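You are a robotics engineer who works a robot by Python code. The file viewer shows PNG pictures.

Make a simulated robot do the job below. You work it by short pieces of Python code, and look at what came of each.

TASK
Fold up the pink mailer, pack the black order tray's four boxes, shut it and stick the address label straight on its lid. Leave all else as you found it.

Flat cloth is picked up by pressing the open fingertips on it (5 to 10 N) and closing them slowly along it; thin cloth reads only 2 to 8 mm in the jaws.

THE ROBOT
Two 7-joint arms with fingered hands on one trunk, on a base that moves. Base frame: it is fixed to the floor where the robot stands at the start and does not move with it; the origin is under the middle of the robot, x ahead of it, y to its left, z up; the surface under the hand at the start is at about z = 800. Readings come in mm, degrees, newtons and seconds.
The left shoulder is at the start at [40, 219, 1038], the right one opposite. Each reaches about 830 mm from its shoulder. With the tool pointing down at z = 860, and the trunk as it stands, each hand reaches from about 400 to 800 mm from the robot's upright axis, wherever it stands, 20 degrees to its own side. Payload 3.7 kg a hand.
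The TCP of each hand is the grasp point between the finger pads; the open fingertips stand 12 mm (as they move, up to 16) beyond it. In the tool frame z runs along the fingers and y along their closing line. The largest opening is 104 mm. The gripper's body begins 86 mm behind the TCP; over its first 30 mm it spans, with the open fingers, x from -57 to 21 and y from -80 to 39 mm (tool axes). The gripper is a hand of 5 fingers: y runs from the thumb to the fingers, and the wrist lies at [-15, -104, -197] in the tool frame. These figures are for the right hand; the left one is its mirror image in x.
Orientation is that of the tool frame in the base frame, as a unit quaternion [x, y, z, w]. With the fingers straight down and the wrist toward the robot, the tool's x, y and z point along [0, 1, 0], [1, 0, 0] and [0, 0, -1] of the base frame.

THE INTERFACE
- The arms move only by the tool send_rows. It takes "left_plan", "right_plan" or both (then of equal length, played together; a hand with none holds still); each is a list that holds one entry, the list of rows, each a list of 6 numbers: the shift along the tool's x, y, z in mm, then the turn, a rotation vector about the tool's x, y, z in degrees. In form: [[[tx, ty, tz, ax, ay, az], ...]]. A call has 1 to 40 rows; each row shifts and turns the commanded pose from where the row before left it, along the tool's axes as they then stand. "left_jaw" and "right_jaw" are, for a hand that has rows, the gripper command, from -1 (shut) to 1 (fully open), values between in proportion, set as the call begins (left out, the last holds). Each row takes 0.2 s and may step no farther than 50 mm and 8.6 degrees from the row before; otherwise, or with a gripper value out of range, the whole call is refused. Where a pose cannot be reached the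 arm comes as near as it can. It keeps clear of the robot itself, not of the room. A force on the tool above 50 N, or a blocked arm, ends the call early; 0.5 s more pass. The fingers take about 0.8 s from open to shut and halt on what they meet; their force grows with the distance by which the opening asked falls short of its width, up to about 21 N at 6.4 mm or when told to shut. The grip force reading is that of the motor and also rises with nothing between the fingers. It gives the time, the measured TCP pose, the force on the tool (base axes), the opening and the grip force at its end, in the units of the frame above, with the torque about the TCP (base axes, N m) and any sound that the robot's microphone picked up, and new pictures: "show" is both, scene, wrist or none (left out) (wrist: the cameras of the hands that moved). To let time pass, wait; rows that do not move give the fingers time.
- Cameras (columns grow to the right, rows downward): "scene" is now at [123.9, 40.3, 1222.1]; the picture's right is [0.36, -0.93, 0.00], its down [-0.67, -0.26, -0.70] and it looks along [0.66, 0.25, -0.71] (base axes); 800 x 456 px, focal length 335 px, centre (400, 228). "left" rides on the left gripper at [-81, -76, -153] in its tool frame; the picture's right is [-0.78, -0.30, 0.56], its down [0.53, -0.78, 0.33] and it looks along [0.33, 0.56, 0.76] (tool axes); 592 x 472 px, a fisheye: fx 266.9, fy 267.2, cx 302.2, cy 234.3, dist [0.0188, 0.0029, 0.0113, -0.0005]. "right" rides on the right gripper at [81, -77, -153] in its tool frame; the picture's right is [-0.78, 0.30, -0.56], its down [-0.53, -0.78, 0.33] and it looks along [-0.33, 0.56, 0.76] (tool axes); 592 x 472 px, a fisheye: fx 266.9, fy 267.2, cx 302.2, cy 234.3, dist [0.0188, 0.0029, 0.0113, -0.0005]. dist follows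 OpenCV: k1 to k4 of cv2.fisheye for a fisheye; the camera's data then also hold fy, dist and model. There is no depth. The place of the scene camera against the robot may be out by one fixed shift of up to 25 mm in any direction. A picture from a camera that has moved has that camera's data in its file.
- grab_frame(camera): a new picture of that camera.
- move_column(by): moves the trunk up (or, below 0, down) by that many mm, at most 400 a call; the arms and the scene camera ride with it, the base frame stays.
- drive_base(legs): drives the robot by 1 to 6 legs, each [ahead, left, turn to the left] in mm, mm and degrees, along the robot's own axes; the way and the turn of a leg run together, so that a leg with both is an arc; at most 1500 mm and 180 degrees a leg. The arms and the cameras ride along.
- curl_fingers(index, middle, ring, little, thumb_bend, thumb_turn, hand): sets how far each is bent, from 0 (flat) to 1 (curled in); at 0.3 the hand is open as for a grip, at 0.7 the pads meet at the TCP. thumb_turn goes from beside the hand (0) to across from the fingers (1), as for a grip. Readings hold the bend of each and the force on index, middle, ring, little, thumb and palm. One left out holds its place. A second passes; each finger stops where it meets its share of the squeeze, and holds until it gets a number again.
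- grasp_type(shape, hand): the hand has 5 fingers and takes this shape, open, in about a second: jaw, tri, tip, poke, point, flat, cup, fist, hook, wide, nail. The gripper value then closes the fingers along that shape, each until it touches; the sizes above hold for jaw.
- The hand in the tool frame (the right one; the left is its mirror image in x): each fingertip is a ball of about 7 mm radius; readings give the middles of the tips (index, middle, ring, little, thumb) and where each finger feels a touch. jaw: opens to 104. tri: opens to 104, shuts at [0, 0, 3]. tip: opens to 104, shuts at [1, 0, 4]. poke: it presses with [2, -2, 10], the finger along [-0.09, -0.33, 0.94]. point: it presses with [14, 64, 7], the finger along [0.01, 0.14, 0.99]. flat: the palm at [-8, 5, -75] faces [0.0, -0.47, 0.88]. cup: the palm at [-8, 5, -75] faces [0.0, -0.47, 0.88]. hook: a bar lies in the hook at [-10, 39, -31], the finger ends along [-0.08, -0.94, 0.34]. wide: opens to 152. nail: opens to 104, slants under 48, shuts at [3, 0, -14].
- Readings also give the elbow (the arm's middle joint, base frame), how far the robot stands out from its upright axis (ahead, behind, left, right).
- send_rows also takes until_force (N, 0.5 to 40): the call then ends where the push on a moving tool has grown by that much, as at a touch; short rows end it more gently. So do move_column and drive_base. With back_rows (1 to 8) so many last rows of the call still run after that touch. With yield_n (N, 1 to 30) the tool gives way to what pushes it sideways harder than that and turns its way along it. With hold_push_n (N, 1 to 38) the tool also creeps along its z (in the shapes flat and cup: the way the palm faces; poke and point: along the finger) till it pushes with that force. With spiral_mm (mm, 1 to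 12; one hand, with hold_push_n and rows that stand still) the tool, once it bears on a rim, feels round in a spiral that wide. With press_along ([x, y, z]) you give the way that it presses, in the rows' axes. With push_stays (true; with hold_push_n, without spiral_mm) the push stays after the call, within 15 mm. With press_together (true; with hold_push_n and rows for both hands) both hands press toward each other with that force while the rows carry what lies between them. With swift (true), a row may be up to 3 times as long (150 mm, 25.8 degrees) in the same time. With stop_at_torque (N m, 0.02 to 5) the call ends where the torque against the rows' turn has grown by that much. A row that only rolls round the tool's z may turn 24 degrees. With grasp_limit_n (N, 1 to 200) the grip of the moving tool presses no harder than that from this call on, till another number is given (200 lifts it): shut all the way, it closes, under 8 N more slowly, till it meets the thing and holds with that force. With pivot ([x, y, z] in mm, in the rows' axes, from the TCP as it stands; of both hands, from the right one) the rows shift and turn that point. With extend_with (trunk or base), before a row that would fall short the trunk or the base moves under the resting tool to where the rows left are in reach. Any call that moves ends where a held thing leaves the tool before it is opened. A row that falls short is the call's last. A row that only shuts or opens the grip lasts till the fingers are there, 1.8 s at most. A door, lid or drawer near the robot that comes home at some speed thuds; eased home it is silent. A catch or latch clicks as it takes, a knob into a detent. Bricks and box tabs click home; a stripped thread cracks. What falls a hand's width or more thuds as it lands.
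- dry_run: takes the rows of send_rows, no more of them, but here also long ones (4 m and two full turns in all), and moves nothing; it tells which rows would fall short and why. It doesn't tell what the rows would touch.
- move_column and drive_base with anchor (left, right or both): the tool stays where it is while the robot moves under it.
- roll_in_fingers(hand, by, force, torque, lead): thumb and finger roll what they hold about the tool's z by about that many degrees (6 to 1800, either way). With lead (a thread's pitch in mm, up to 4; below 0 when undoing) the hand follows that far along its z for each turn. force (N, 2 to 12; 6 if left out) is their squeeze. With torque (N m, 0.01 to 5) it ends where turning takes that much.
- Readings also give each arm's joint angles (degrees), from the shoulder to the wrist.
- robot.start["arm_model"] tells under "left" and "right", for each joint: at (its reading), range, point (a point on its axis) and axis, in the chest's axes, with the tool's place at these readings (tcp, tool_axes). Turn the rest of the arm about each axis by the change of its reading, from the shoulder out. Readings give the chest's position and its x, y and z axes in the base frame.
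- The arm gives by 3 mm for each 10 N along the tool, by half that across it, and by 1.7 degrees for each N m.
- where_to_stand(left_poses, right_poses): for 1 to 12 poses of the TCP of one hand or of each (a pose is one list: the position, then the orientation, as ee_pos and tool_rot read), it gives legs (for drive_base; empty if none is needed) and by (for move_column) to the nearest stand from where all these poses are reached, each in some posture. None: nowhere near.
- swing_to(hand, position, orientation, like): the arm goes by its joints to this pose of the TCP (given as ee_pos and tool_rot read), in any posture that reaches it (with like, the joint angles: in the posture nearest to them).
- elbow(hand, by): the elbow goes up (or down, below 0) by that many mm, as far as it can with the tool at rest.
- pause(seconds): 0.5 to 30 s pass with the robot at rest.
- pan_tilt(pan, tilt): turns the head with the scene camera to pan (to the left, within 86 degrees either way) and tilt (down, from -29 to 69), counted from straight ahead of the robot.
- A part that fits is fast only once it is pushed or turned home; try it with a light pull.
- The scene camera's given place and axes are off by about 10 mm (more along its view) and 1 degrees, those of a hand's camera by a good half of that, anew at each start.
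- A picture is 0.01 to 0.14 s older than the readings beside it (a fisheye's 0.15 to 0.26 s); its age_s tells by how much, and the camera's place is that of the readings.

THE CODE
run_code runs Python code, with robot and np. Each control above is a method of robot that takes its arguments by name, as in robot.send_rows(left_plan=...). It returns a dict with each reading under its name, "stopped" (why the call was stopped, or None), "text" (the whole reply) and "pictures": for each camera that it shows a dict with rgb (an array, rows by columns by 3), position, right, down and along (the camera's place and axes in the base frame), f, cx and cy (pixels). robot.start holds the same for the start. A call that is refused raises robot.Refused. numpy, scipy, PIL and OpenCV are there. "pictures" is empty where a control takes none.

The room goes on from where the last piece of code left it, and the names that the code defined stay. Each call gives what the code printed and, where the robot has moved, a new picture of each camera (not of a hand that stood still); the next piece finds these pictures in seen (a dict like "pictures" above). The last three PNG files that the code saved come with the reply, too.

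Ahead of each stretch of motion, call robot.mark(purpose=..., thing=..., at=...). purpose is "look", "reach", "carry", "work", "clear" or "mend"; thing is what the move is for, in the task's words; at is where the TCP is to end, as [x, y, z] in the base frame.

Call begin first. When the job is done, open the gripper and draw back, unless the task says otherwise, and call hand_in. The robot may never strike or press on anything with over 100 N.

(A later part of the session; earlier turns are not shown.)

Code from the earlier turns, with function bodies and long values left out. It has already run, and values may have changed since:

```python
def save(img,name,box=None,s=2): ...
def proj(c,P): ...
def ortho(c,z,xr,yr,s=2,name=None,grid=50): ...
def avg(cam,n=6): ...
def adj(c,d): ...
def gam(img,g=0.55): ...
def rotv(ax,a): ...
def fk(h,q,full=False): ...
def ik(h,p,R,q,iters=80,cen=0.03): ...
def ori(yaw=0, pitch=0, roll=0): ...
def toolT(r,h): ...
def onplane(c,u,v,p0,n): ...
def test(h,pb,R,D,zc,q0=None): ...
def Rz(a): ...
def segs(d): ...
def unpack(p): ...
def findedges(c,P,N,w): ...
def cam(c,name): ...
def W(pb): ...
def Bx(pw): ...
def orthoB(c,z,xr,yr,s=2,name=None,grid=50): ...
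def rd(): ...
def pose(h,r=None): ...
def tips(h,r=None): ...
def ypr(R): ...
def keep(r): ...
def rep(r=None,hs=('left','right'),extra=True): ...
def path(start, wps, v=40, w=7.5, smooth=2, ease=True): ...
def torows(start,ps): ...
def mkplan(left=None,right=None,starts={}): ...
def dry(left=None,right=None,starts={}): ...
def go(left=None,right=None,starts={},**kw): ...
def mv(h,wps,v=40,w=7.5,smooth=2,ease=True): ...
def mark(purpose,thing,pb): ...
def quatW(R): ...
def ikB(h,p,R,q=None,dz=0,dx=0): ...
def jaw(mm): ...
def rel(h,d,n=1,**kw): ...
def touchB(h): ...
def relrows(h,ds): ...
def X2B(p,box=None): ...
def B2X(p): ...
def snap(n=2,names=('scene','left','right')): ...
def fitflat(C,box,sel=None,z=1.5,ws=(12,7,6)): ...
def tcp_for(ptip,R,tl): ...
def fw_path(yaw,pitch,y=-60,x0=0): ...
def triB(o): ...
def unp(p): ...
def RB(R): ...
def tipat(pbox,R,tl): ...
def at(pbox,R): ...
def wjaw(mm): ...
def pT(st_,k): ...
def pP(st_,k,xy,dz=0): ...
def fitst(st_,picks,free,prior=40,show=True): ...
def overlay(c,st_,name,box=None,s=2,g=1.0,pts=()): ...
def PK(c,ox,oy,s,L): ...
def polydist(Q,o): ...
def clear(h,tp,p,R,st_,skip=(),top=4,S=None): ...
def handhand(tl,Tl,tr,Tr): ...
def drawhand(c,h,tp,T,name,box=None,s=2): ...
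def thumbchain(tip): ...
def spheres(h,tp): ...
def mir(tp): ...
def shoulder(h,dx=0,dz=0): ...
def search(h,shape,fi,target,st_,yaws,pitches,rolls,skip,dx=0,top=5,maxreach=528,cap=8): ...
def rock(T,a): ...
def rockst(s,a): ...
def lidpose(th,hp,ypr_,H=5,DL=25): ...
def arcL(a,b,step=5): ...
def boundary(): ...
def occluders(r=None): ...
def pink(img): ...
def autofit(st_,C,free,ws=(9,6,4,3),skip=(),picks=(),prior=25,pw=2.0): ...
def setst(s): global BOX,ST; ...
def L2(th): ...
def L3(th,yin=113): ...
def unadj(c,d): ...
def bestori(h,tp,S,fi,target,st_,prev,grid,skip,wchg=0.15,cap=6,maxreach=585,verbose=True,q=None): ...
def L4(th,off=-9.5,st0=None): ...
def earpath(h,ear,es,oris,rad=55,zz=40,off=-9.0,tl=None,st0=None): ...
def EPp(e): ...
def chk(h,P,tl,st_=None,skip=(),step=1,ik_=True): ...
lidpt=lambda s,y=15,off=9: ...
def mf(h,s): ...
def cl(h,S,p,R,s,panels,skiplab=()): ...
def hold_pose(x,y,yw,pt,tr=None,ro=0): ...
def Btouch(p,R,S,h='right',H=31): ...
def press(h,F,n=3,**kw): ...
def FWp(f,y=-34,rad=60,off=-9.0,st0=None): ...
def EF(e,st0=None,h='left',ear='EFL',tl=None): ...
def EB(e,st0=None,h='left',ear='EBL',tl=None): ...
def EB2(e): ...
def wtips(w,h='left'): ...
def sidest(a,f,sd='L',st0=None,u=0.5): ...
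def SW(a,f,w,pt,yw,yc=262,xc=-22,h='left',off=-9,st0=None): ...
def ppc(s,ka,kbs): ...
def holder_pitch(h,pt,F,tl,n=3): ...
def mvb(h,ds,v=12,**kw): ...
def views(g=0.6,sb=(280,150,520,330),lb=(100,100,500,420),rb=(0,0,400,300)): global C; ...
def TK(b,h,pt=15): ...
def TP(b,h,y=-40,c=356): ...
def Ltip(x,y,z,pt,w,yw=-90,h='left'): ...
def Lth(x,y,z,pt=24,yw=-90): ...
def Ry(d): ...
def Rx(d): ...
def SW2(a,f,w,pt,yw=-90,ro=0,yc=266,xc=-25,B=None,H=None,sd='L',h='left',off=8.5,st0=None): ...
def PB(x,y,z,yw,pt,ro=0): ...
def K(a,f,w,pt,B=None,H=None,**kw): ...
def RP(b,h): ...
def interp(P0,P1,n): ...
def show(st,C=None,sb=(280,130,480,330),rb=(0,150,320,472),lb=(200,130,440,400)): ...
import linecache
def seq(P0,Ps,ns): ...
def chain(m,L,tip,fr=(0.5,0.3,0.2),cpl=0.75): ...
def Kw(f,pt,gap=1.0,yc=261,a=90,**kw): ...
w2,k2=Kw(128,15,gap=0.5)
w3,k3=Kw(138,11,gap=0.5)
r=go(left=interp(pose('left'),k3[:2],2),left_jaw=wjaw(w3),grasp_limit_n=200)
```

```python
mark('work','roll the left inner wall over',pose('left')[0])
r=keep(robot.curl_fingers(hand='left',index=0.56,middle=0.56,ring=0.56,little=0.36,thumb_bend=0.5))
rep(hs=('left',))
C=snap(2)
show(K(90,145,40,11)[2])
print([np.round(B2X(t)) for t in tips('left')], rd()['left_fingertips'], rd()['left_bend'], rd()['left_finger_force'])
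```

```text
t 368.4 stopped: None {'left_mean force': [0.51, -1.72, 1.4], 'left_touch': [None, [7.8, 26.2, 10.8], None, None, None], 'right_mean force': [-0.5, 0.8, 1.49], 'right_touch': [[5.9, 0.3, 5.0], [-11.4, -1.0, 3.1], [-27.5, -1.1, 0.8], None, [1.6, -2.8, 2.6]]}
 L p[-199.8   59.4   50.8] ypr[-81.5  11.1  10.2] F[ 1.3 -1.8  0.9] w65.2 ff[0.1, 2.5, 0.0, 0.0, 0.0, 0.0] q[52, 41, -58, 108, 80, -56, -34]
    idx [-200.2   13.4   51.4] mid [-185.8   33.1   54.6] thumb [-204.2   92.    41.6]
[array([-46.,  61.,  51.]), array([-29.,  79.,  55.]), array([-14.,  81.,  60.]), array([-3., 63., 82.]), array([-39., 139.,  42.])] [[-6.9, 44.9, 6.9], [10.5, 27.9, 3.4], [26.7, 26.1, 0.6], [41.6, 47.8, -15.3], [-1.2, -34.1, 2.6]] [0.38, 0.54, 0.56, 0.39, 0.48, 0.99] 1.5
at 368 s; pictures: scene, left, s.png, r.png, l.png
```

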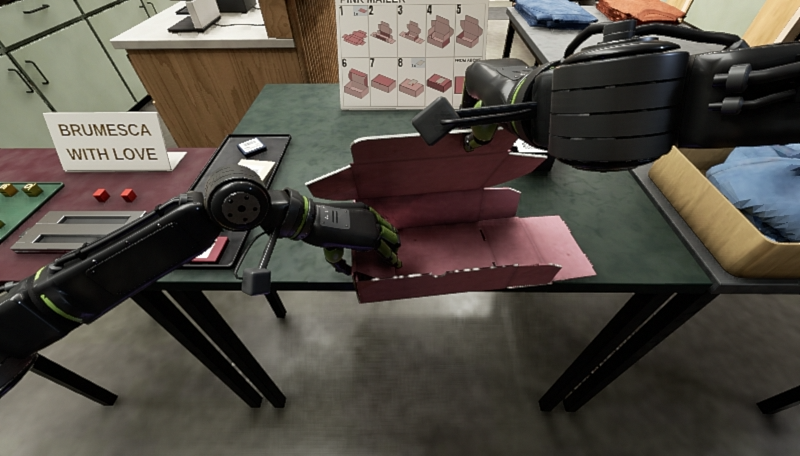

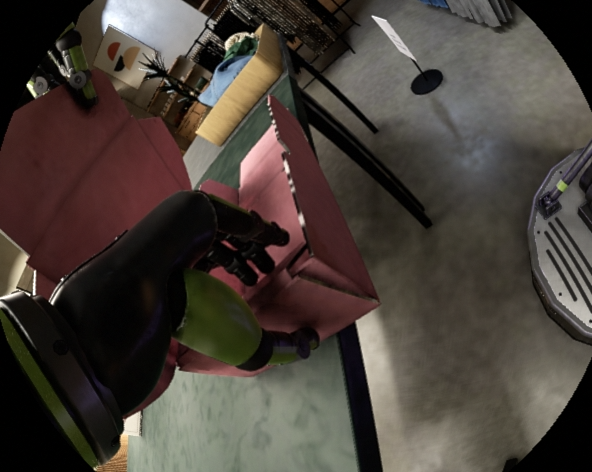

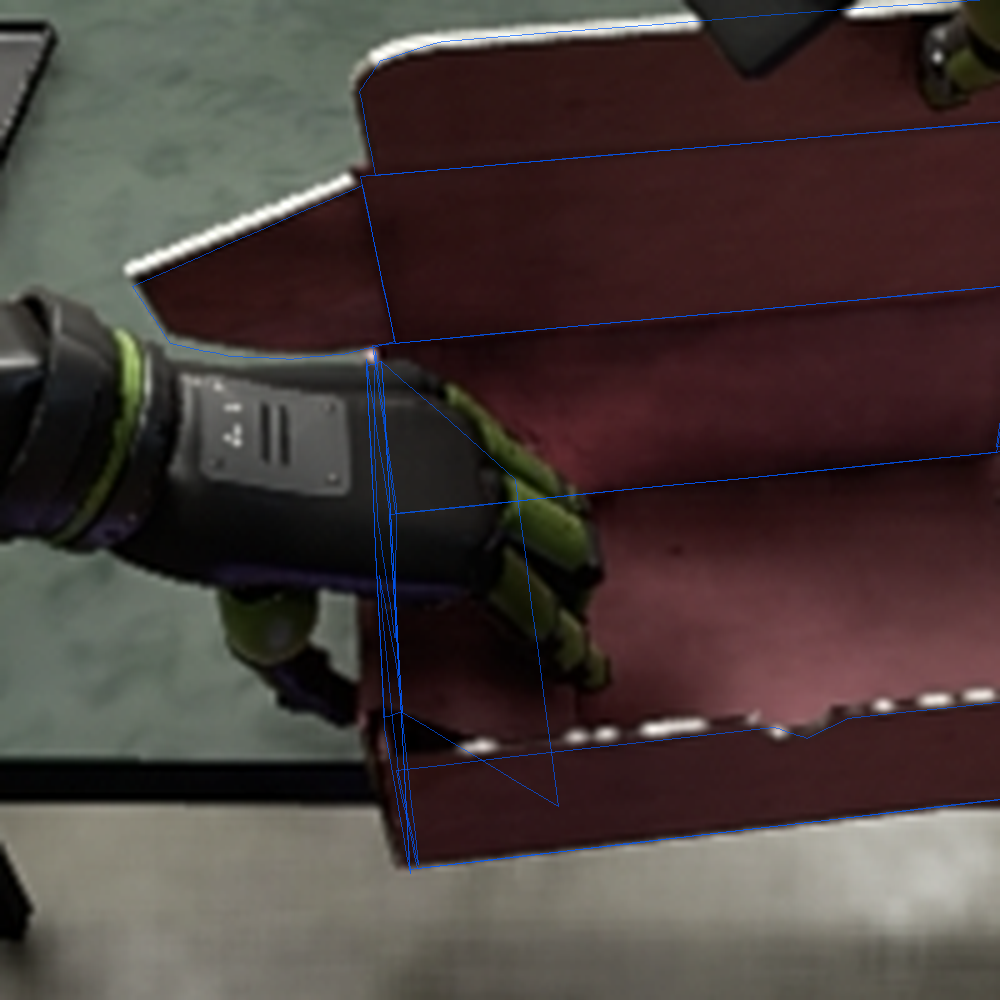

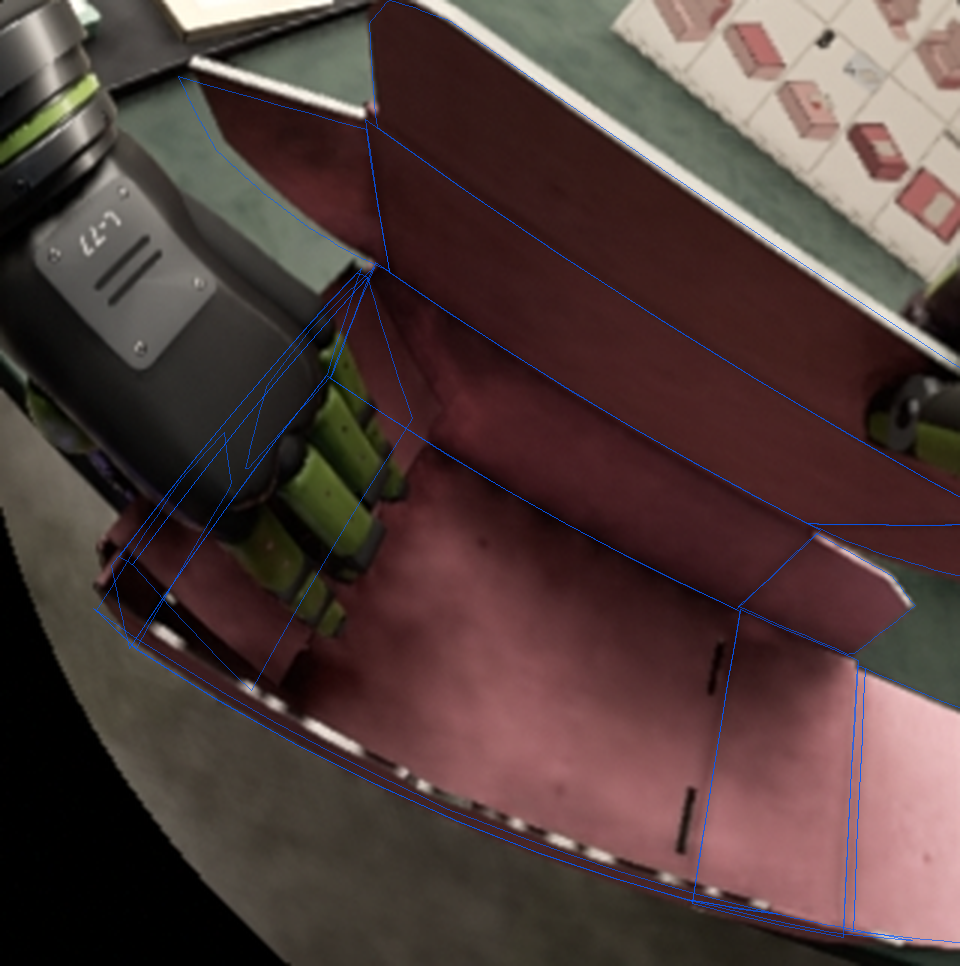

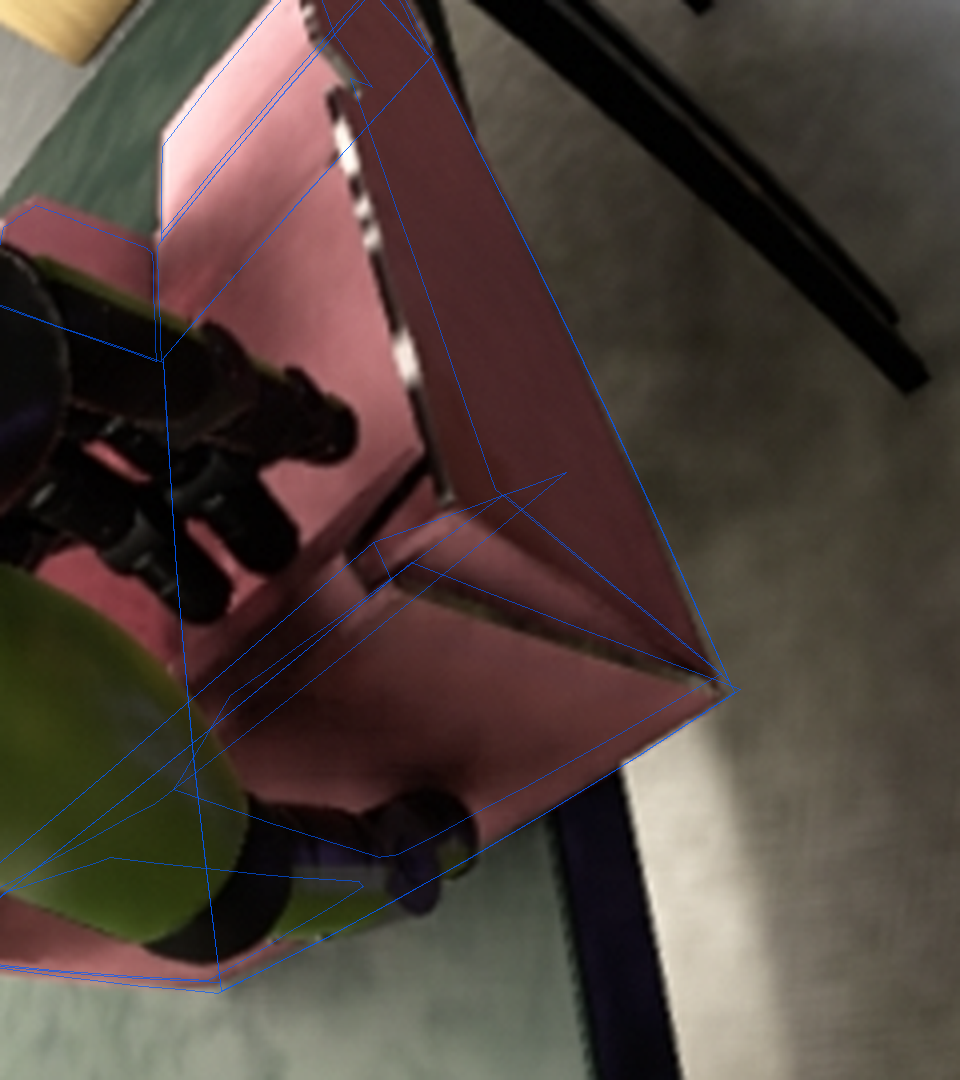

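```python
r=keep(robot.curl_fingers(hand='left',index=0.69,middle=0.70,ring=0.70,thumb_bend=0.56))
rep(hs=('left',))
C=snap(2)
show(K(90,158,40,11)[2])
print([np.round(B2X(t)) for t in tips('left')], rd()['left_fingertips'], rd()['left_bend'], rd()['left_finger_force'], r['text'][-300:])
```

```text
t 369.6 stopped: None {'left_mean force': [-0.31, 0.03, 0.67], 'left_touch': [[-7.1, 17.3, 9.5], None, [28.7, 10.0, 5.0], None, [-2.1, -22.2, 4.0]], 'right_mean force': [0.07, 0.41, 0.46], 'right_touch': [[6.4, 0.3, 5.1], [-11.0, -0.9, 3.1], [-26.8, -0.8, 1.9], None, [0.3, -3.1, 3.4]]}
 L p[-200.1   60.    49. ] ypr[-81.5  11.   10.2] F[-0.9  0.6  0.6] w34.3 ff[3.7, 0.3, 1.6, 0.0, 6.6, 0.1] q[52, 41, -58, 108, 80, -56, -34]
    idx [-203.7   37.4   45.3] mid [-184.5   41.2   47.3] thumb [-204.8   86.5   39.8]
[array([-46.,  85.,  45.]), array([-27.,  86.,  47.]), array([-11.,  92.,  55.]), array([-1., 63., 80.]), array([-40., 134.,  40.])] [[-7.4, 21.0, 6.5], [12.2, 19.8, 7.8], [29.4, 14.9, 2.4], [43.9, 48.5, -15.0], [-2.3, -28.1, 3.6]] [0.55, 0.58, 0.62, 0.39, 0.56, 1.0] 5.6 -80.1, 1225.8]
trunk travel left (down, up): [-355.0, 116.0]
robot x, y, heading: [-159.1, 369.2, -7.3]
stands out: [535.0, 371.0, 492.0, 487.0]
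chest position: [-157.8, 370.3, 1117.8]
chest axes: [[0.9912, -0.1323, -0.0018], [0.1323, 0.9912, 0.0], [0.0018, -0.0002, 1.0]]
head pan, tilt: [0.0, 46.1]
at 370 s; pictures: scene, left, s.png, r.png, l.png
```

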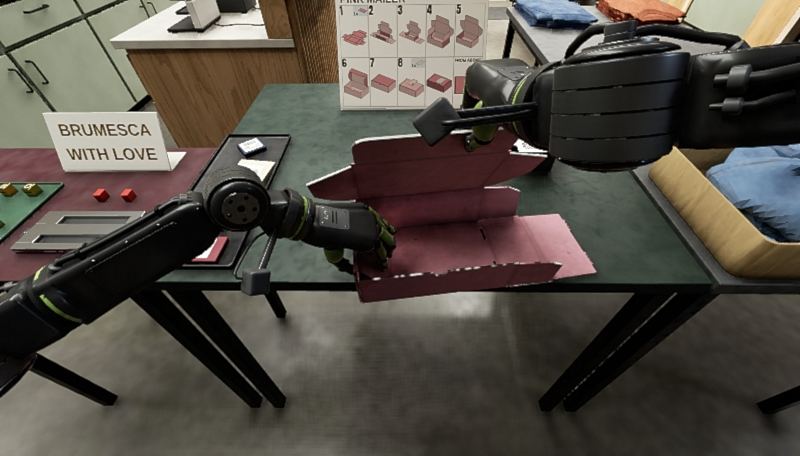

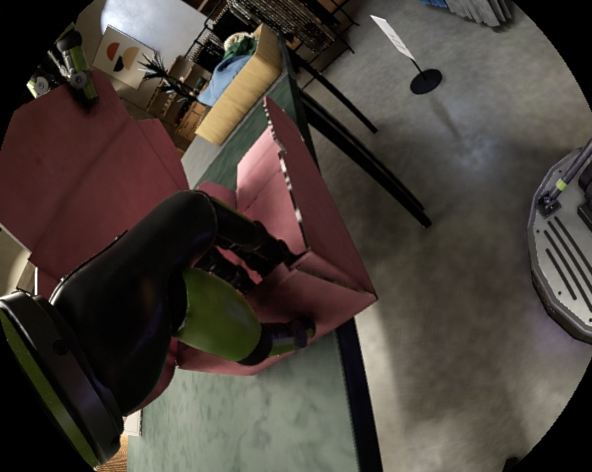

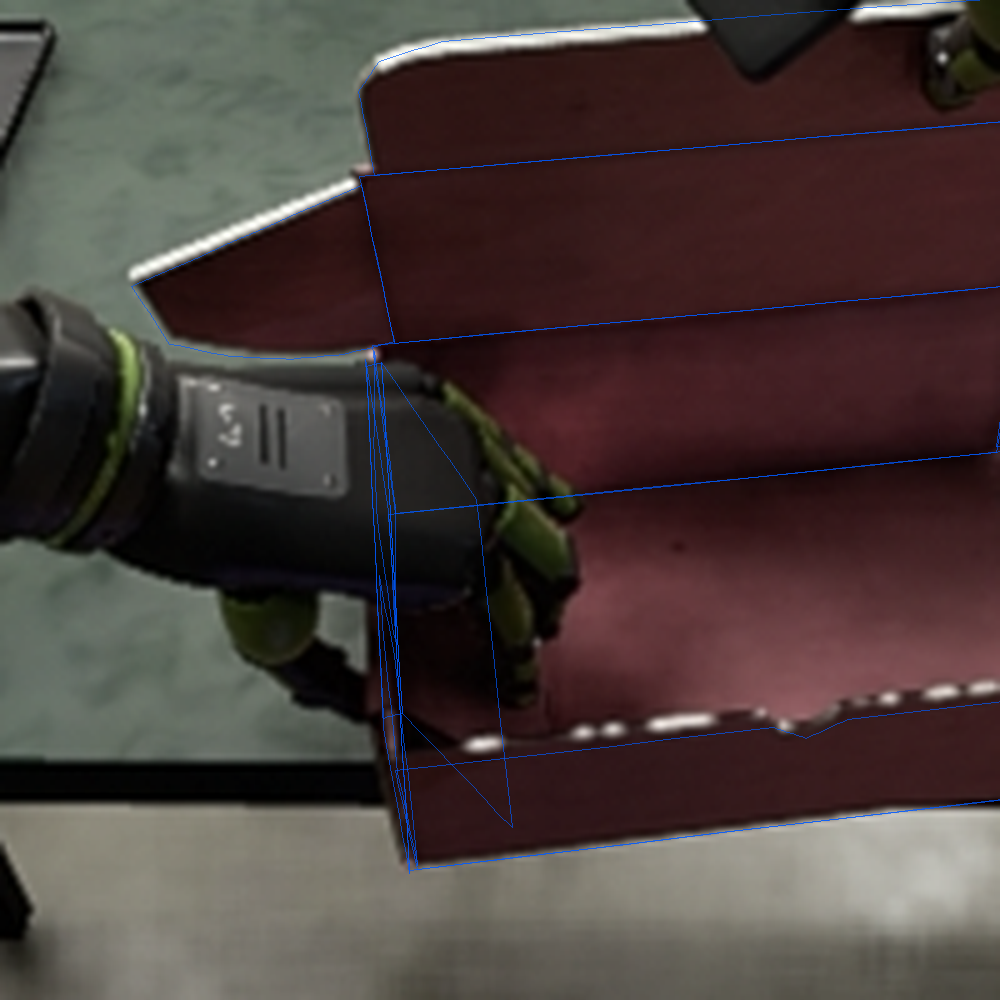

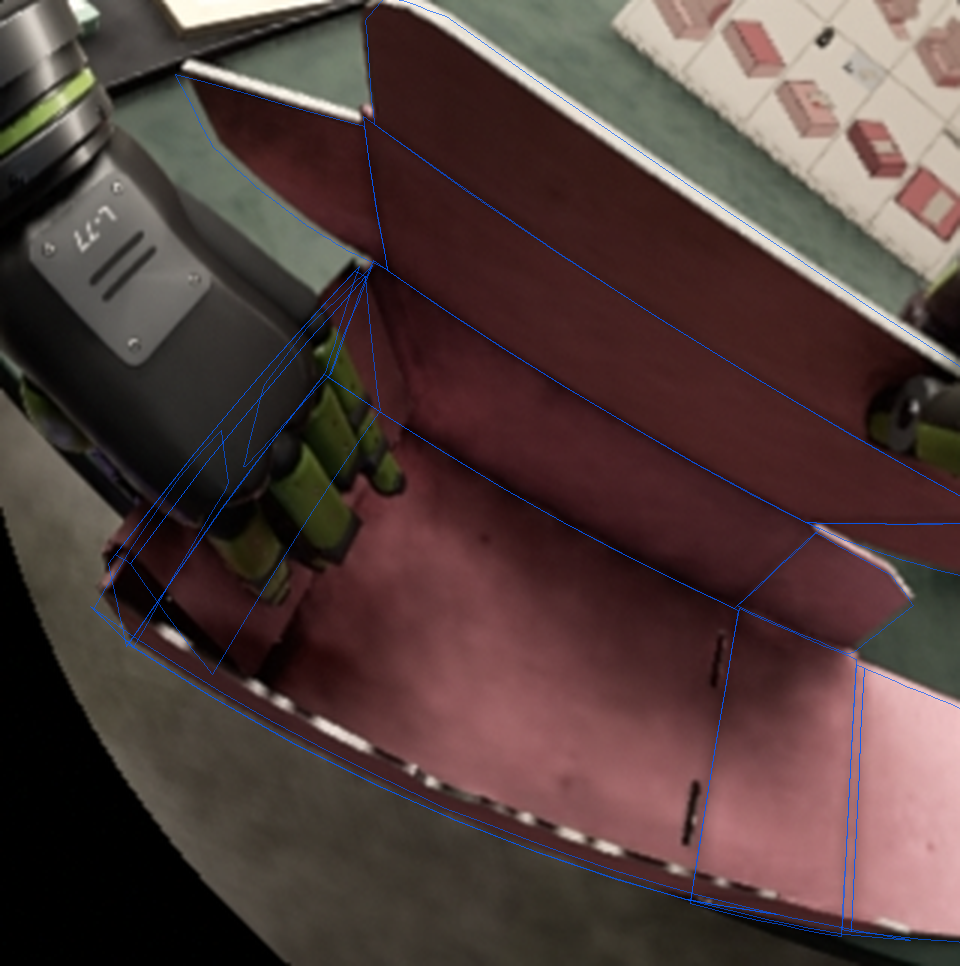

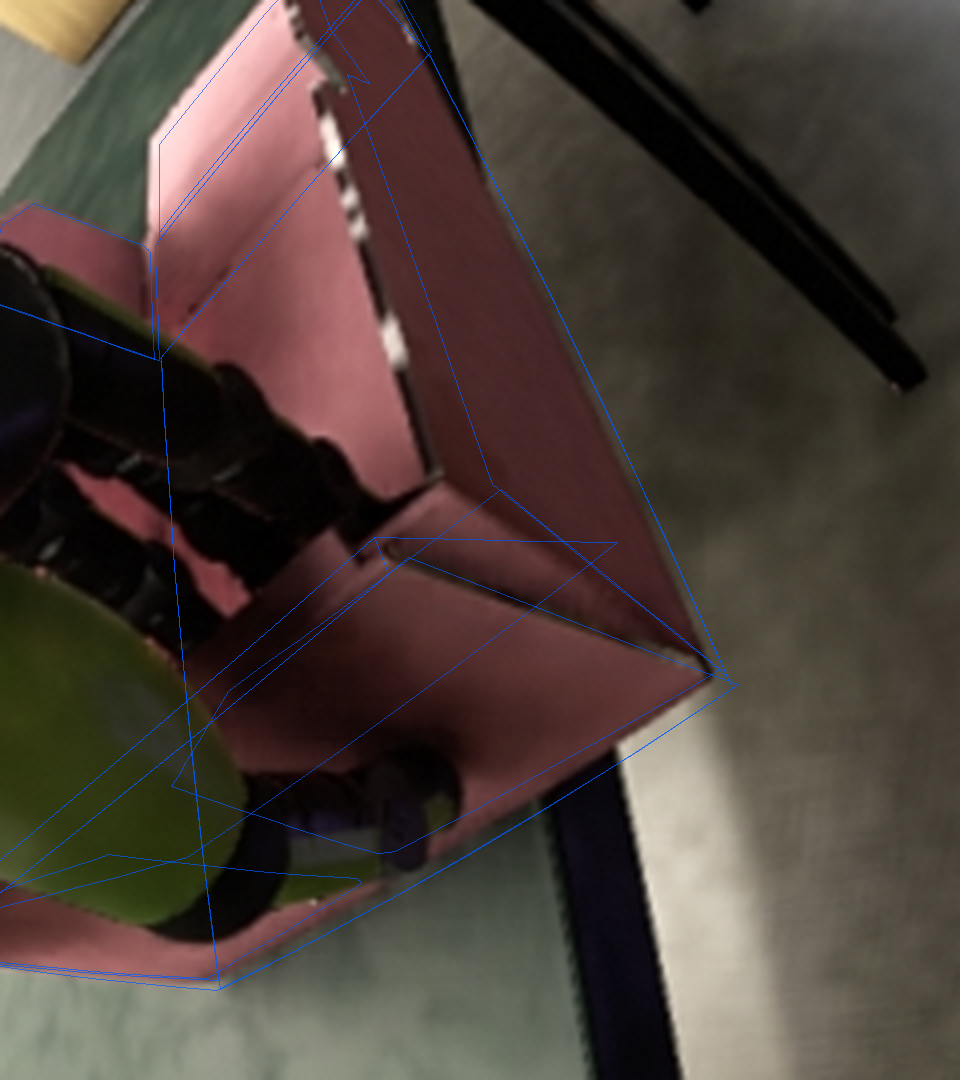

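```python
T1=PB(-40,107,34,-90,4,8)
mark('work','roll the left inner wall over',T1[0])
r=go(left=interp(pose('left'),T1,3))
rep(hs=('left',))
print([np.round(B2X(t)) for t in tips('left')], rd()['left_fingertips'], rd()['left_bend'], rd()['left_finger_force'])
r=keep(robot.curl_fingers(hand='left',index=0.82,middle=0.82,ring=0.82,thumb_bend=0.57))
rep(hs=('left',))
C=snap(2)
show(K(90,168,40,11)[2])
print([np.round(B2X(t)) for t in tips('left')], rd()['left_fingertips'], rd()['left_bend'], rd()['left_finger_force'], [l for l in r['text'].split('\n') if 'sound' in l or 'click' in l])
```

```text
t 370.7 stopped: None {'left_touch': [[-6.5, 11.9, 8.1], [12.1, 11.5, 9.6], [29.9, 8.2, 6.4], None, [1.9, -25.3, 4.7]], 'right_touch': [[5.6, 0.2, 5.1], [-11.0, -1.0, 2.5], [-26.6, -1.2, 1.3], None, [-0.3, -3.2, 2.5]]}
 L p[-200.4   55.9   42. ] ypr[-82.3   4.2   8.3] F[-0.3 -0.8 13. ] w33.4 ff[2.1, 4.3, 4.3, 0.0, 6.8, 0.1] q[55, 38, -61, 106, 77, -62, -30]
    idx [-203.9   38.3   35.6] mid [-185.5   41.9   37.1] thumb [-201.    85.3   35.9]
[array([-46.,  86.,  36.]), array([-28.,  87.,  37.]), array([-10.,  91.,  43.]), array([-0., 55., 66.]), array([-37., 132.,  36.])] [[-6.7, 16.5, 6.7], [12.0, 15.3, 7.8], [30.4, 11.6, 4.7], [43.9, 48.6, -14.7], [2.4, -29.7, 4.3]] [0.59, 0.6, 0.64, 0.38, 0.58, 1.0] 8.7
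t 371.8 stopped: None {'left_mean force': [1.27, -3.96, 9.51], 'left_touch': [[-6.8, 9.1, 7.7], [11.0, 7.8, 7.9], [26.8, 4.8, 4.2], None, [2.1, -27.4, 5.7]], 'right_mean force': [-0.24, 1.67, 0.28], 'right_touch': [[6.4, 0.9, 5.3], [-10.7, -0.6, 3.4], [-27.5, -0.9, 1.1], None, [-0.4, -3.6, 3.0]]}
 L p[-199.9   54.7   41.2] ypr[-82.5   4.2   8.3] F[ 2.7 -5.6  9. ] w31.3 ff[5.1, 5.2, 3.4, 0.0, 6.4, 0.0] q[55, 38, -61, 105, 77, -62, -30]
    idx [-204.3   41.5   34.7] mid [-186.5   42.6   37.9] thumb [-200.8   86.6   33.5]
[array([-46.,  89.,  35.]), array([-29.,  88.,  38.]), array([-13.,  93.,  44.]), array([-1., 53., 66.]), array([-37., 134.,  33.])] [[-7.0, 12.1, 6.4], [11.1, 13.4, 5.9], [27.5, 8.8, 2.3], [42.5, 49.3, -15.6], [2.1, -32.2, 5.7]] [0.63, 0.64, 0.68, 0.38, 0.59, 1.0] 10.1 []
at 372 s; pictures: scene, left, s.png, r.png, l.png
```

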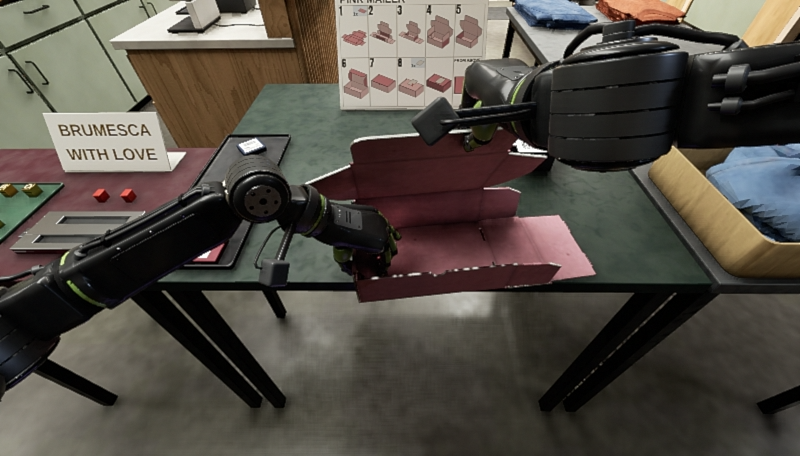

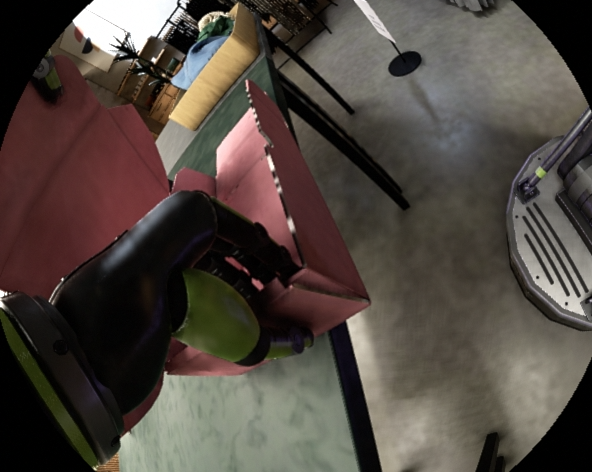

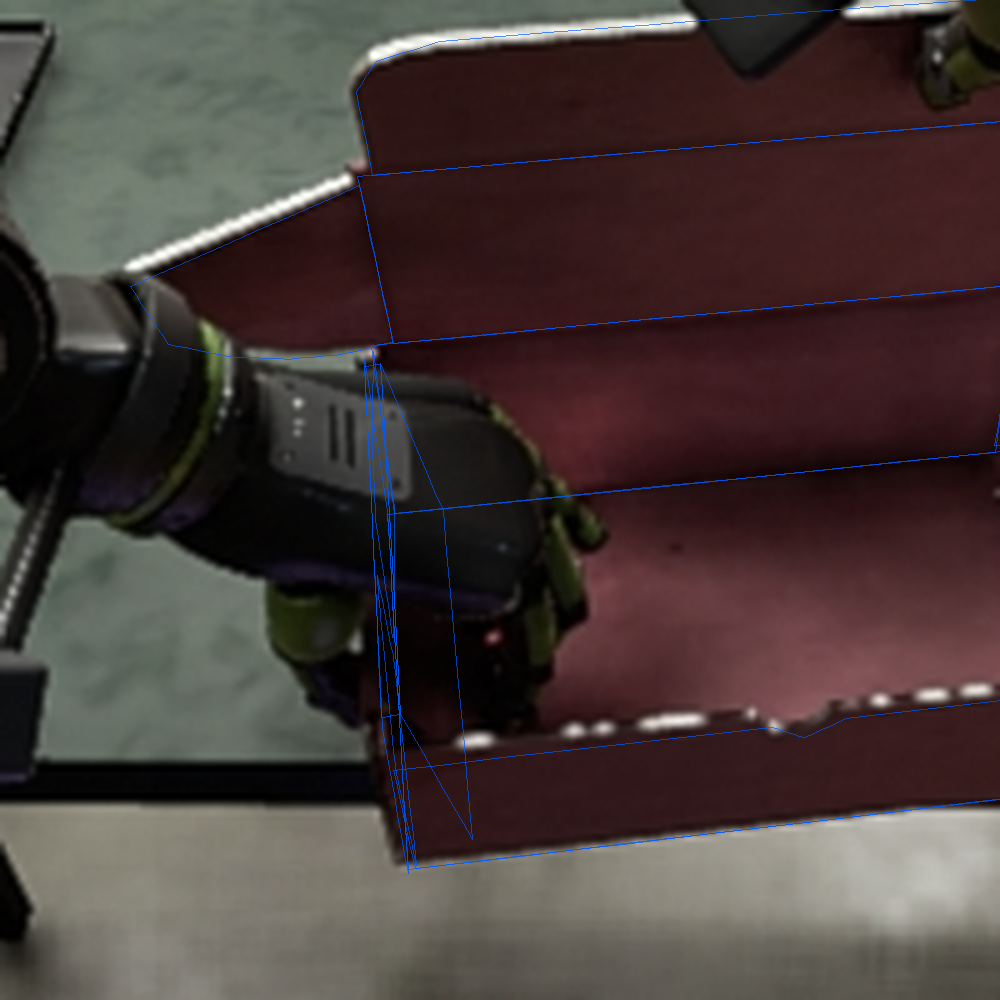

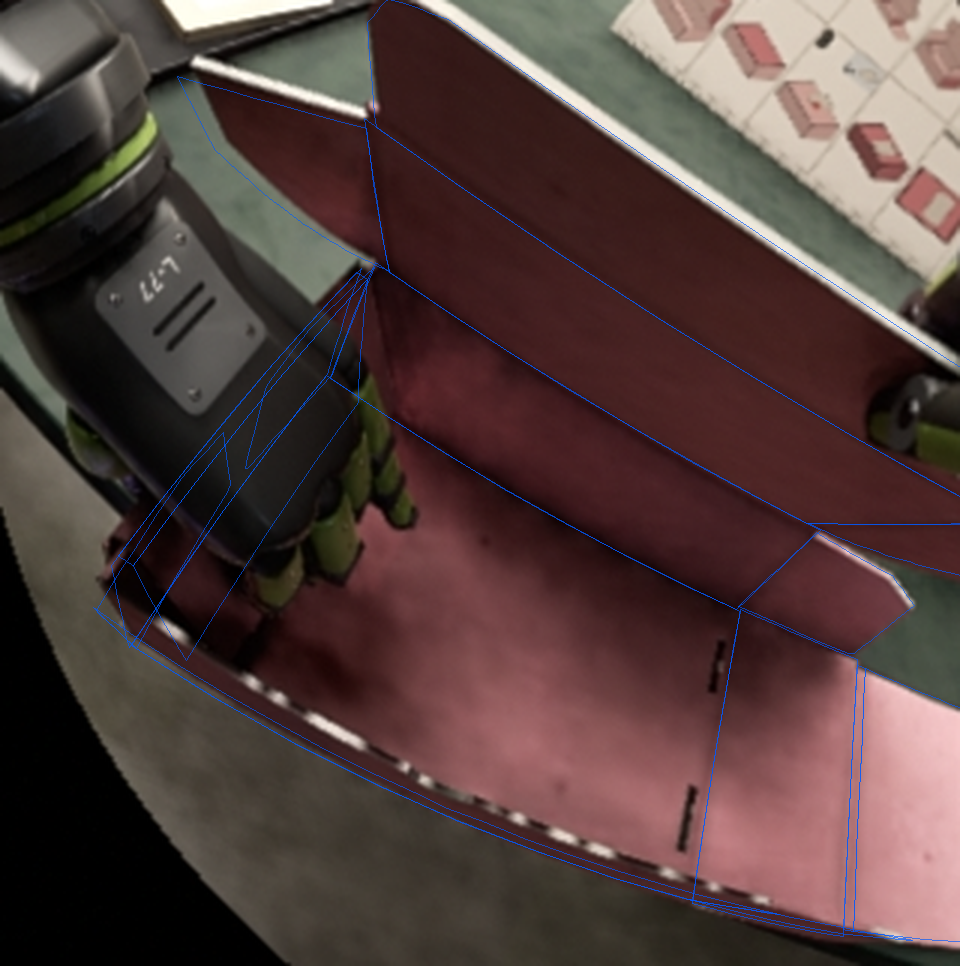

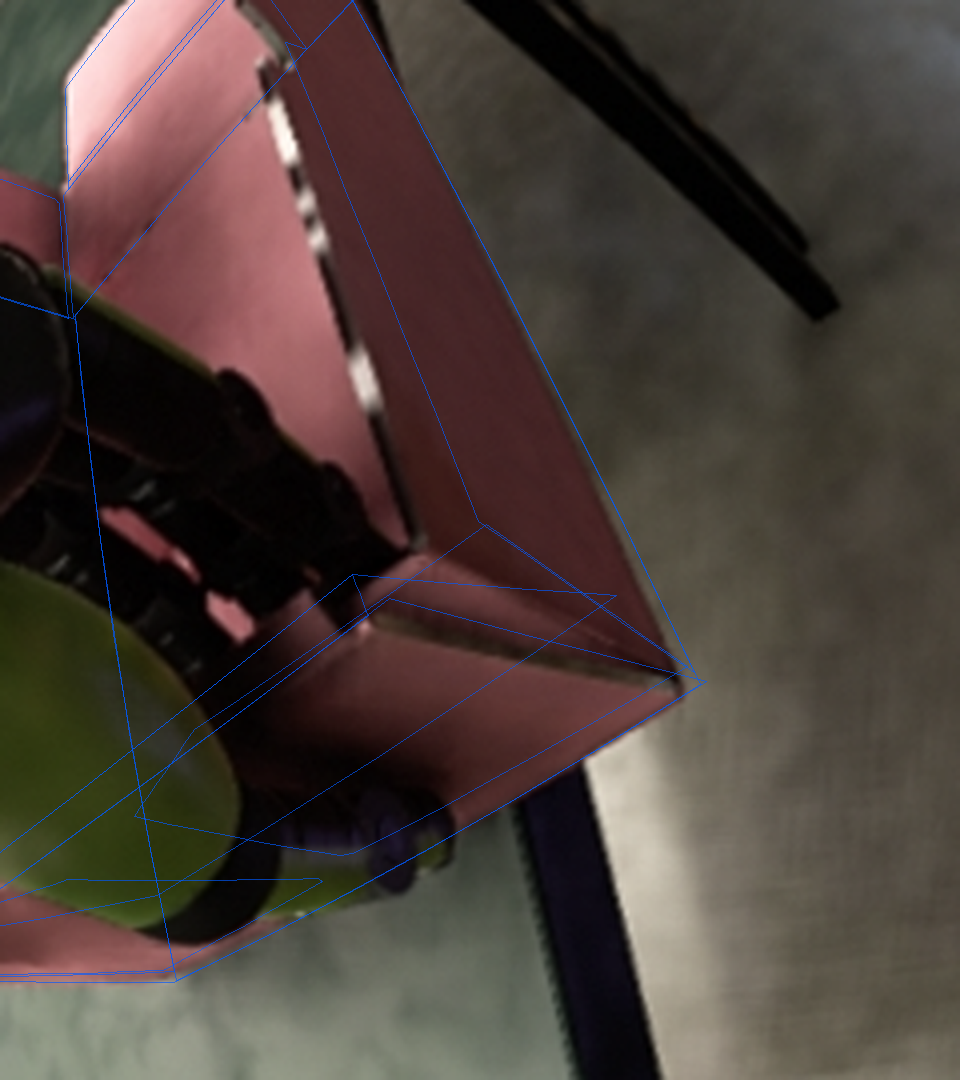

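```python
Cs=[snap(1) for i in range(6)]
def avg(n): return np.mean([c[n]['rgb'].astype(float) for c in Cs],0)
def G(a,g=0.5): return (255*(np.clip(a,0,255)/255)**g).astype(np.uint8)
save(G(avg('left'),0.55),'l.png',(250,240,380,350),8)
save(G(avg('right'),0.5),'r.png',(20,220,150,385),7)
save(G(avg('scene'),0.5),'s.png',(330,185,410,310),9)
```

```text
at 372 s; pictures: l.png, r.png, s.png
```

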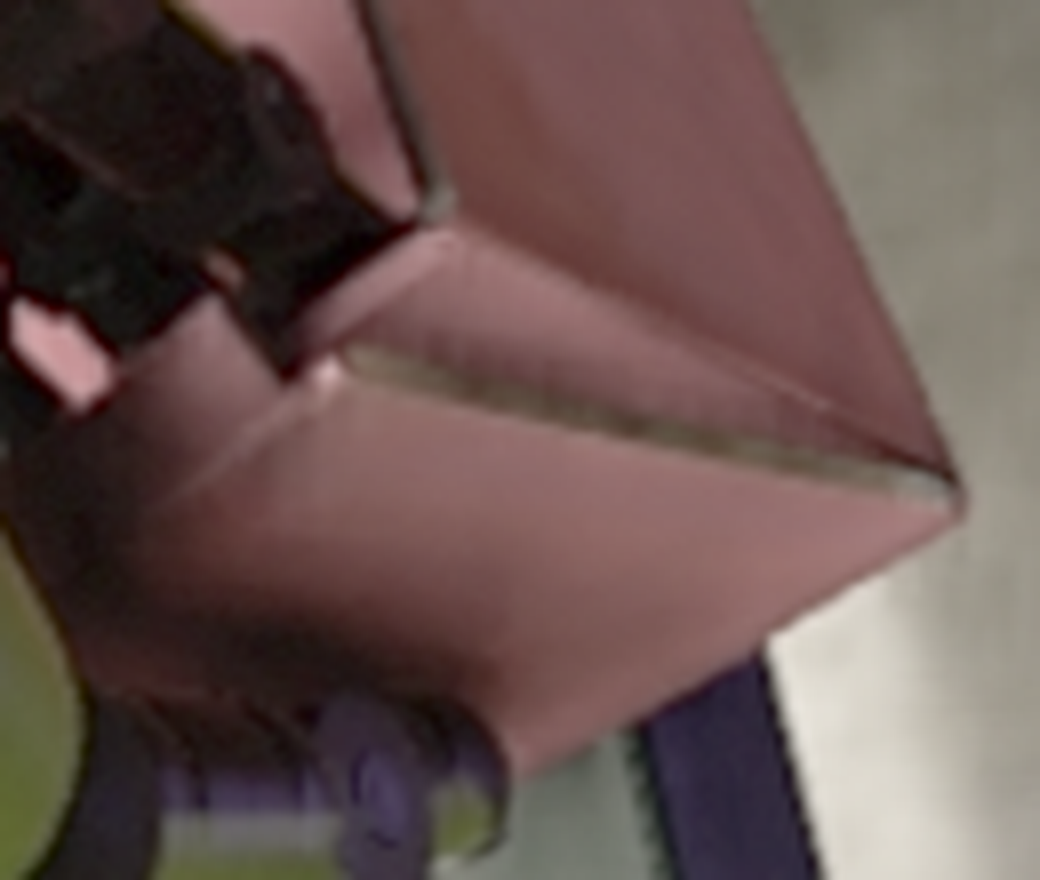

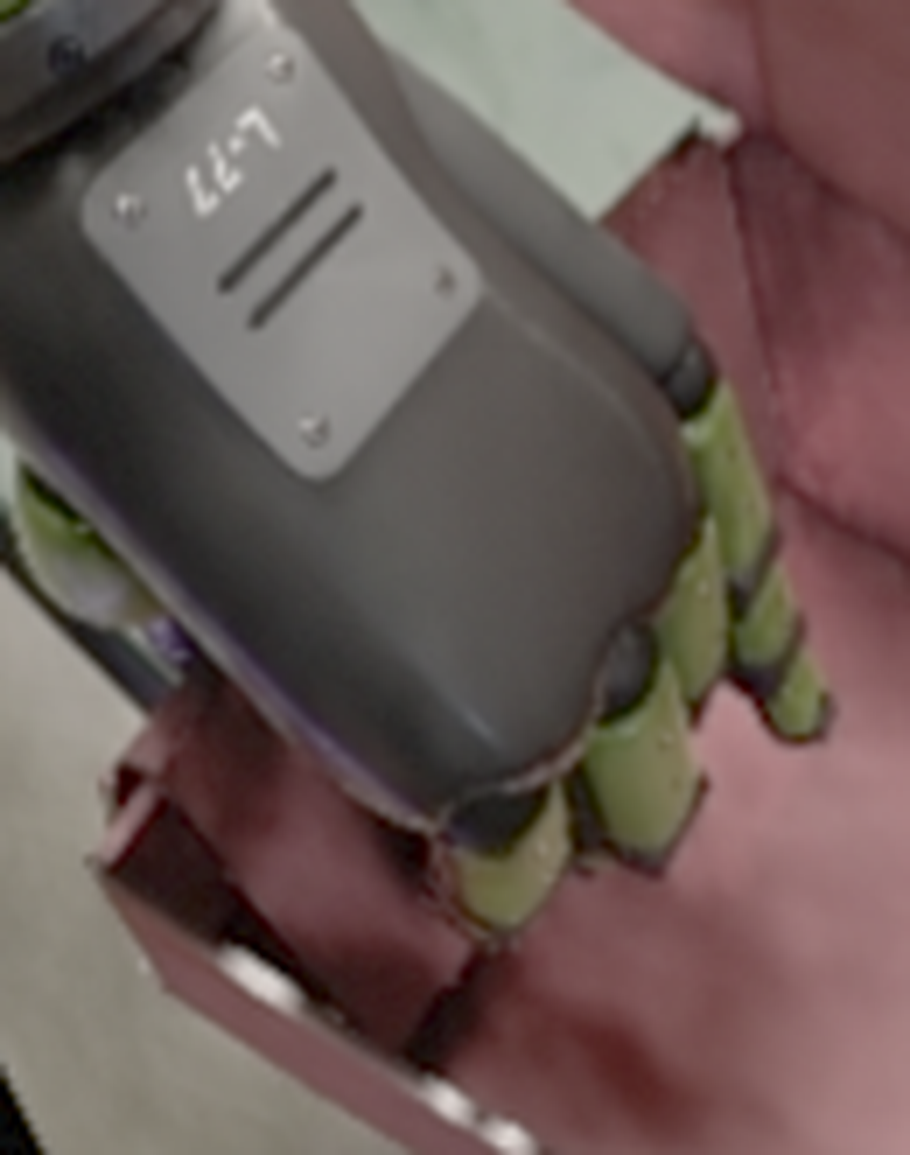

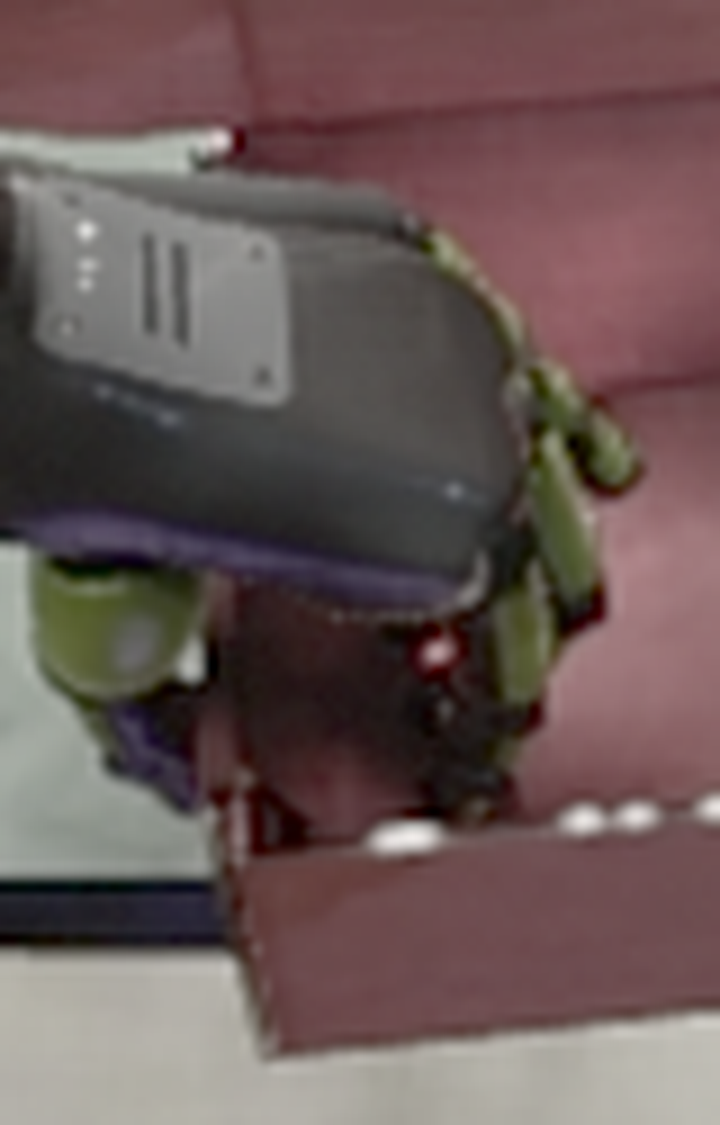

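```python
cl_,cr_,cs_=Cs[0]['left'],Cs[0]['right'],Cs[0]['scene']
pk=PK(cr_,20,220,7,[('IL',(-74.5,286.4),(415,1058)),('IL',(74.5,286.4),(778,470)),('SL',(-81.3,203.3),(106,785)),('F',(-158.8,121),(100,865)),('SL',(81.3,203.3),(695,128)),('B',(159.3,121),(728,125))])
pk+=PK(cs_,330,185,9,[('F',(-80,121),(272,1055)),('SL',(-81.3,203.3),(212,800)),('F',(-158.8,121),(238,862)),('SL',(81.3,203.3),(200,158))])
pk+=PK(cr_,0,150,3,[('B',(80,-121),(741,608)),('B',(159.3,-121),(817,535))])
s3=fitst(K(90,150,40,11)[2],pk,['x','y','yaw','SL','IL','F','B'])
for U in (30,45,60,75,90,105):
    s=dict(s3,UL=U)
    a=proj(cl_,W(pP(s,'UL',(-77.5,203.3),-1.25))); b=proj(cl_,W(pP(s,'UL',(-77.5,209),-1.25)))
    print(U,np.round((b-a)*8))
print('seen',(215-285,288-378))
```

```text
{'x': -143.7, 'y': -38.4, 'yaw': 7.6, 'SL': 88.6, 'IL': 76.9, 'F': 82.5, 'B': 86.5} res [3.9 1.5 0.7 0.7 1.7 0.3 1.3 0.3 1.3 2.  1.9 0.7]
30 [-73. -54.]
45 [-67. -69.]
60 [-56. -79.]
75 [-42. -84.]
90 [-25. -82.]
105 [ -6. -76.]
seen (-70, -90)
at 372 s; pictures: none, as the robot has not moved
```

```python
cr2=dict(cr_,rgb=G(avg('right'),0.5)); cl2=dict(cl_,rgb=G(avg('left'),0.55))
sA=dict(s3,UL=50,IL=104,EFL=90,EBL=90); sB=dict(s3,UL=85,IL=69,EFL=90,EBL=90)
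overlay(cr2,sA,'a.png',(22,305,92,375),14)
overlay(cr2,sB,'b.png',(22,305,92,375),14)
overlay(cl2,sA,'l.png',(255,245,325,315),14)
```

```text
at 372 s; pictures: a.png, b.png, l.png
```

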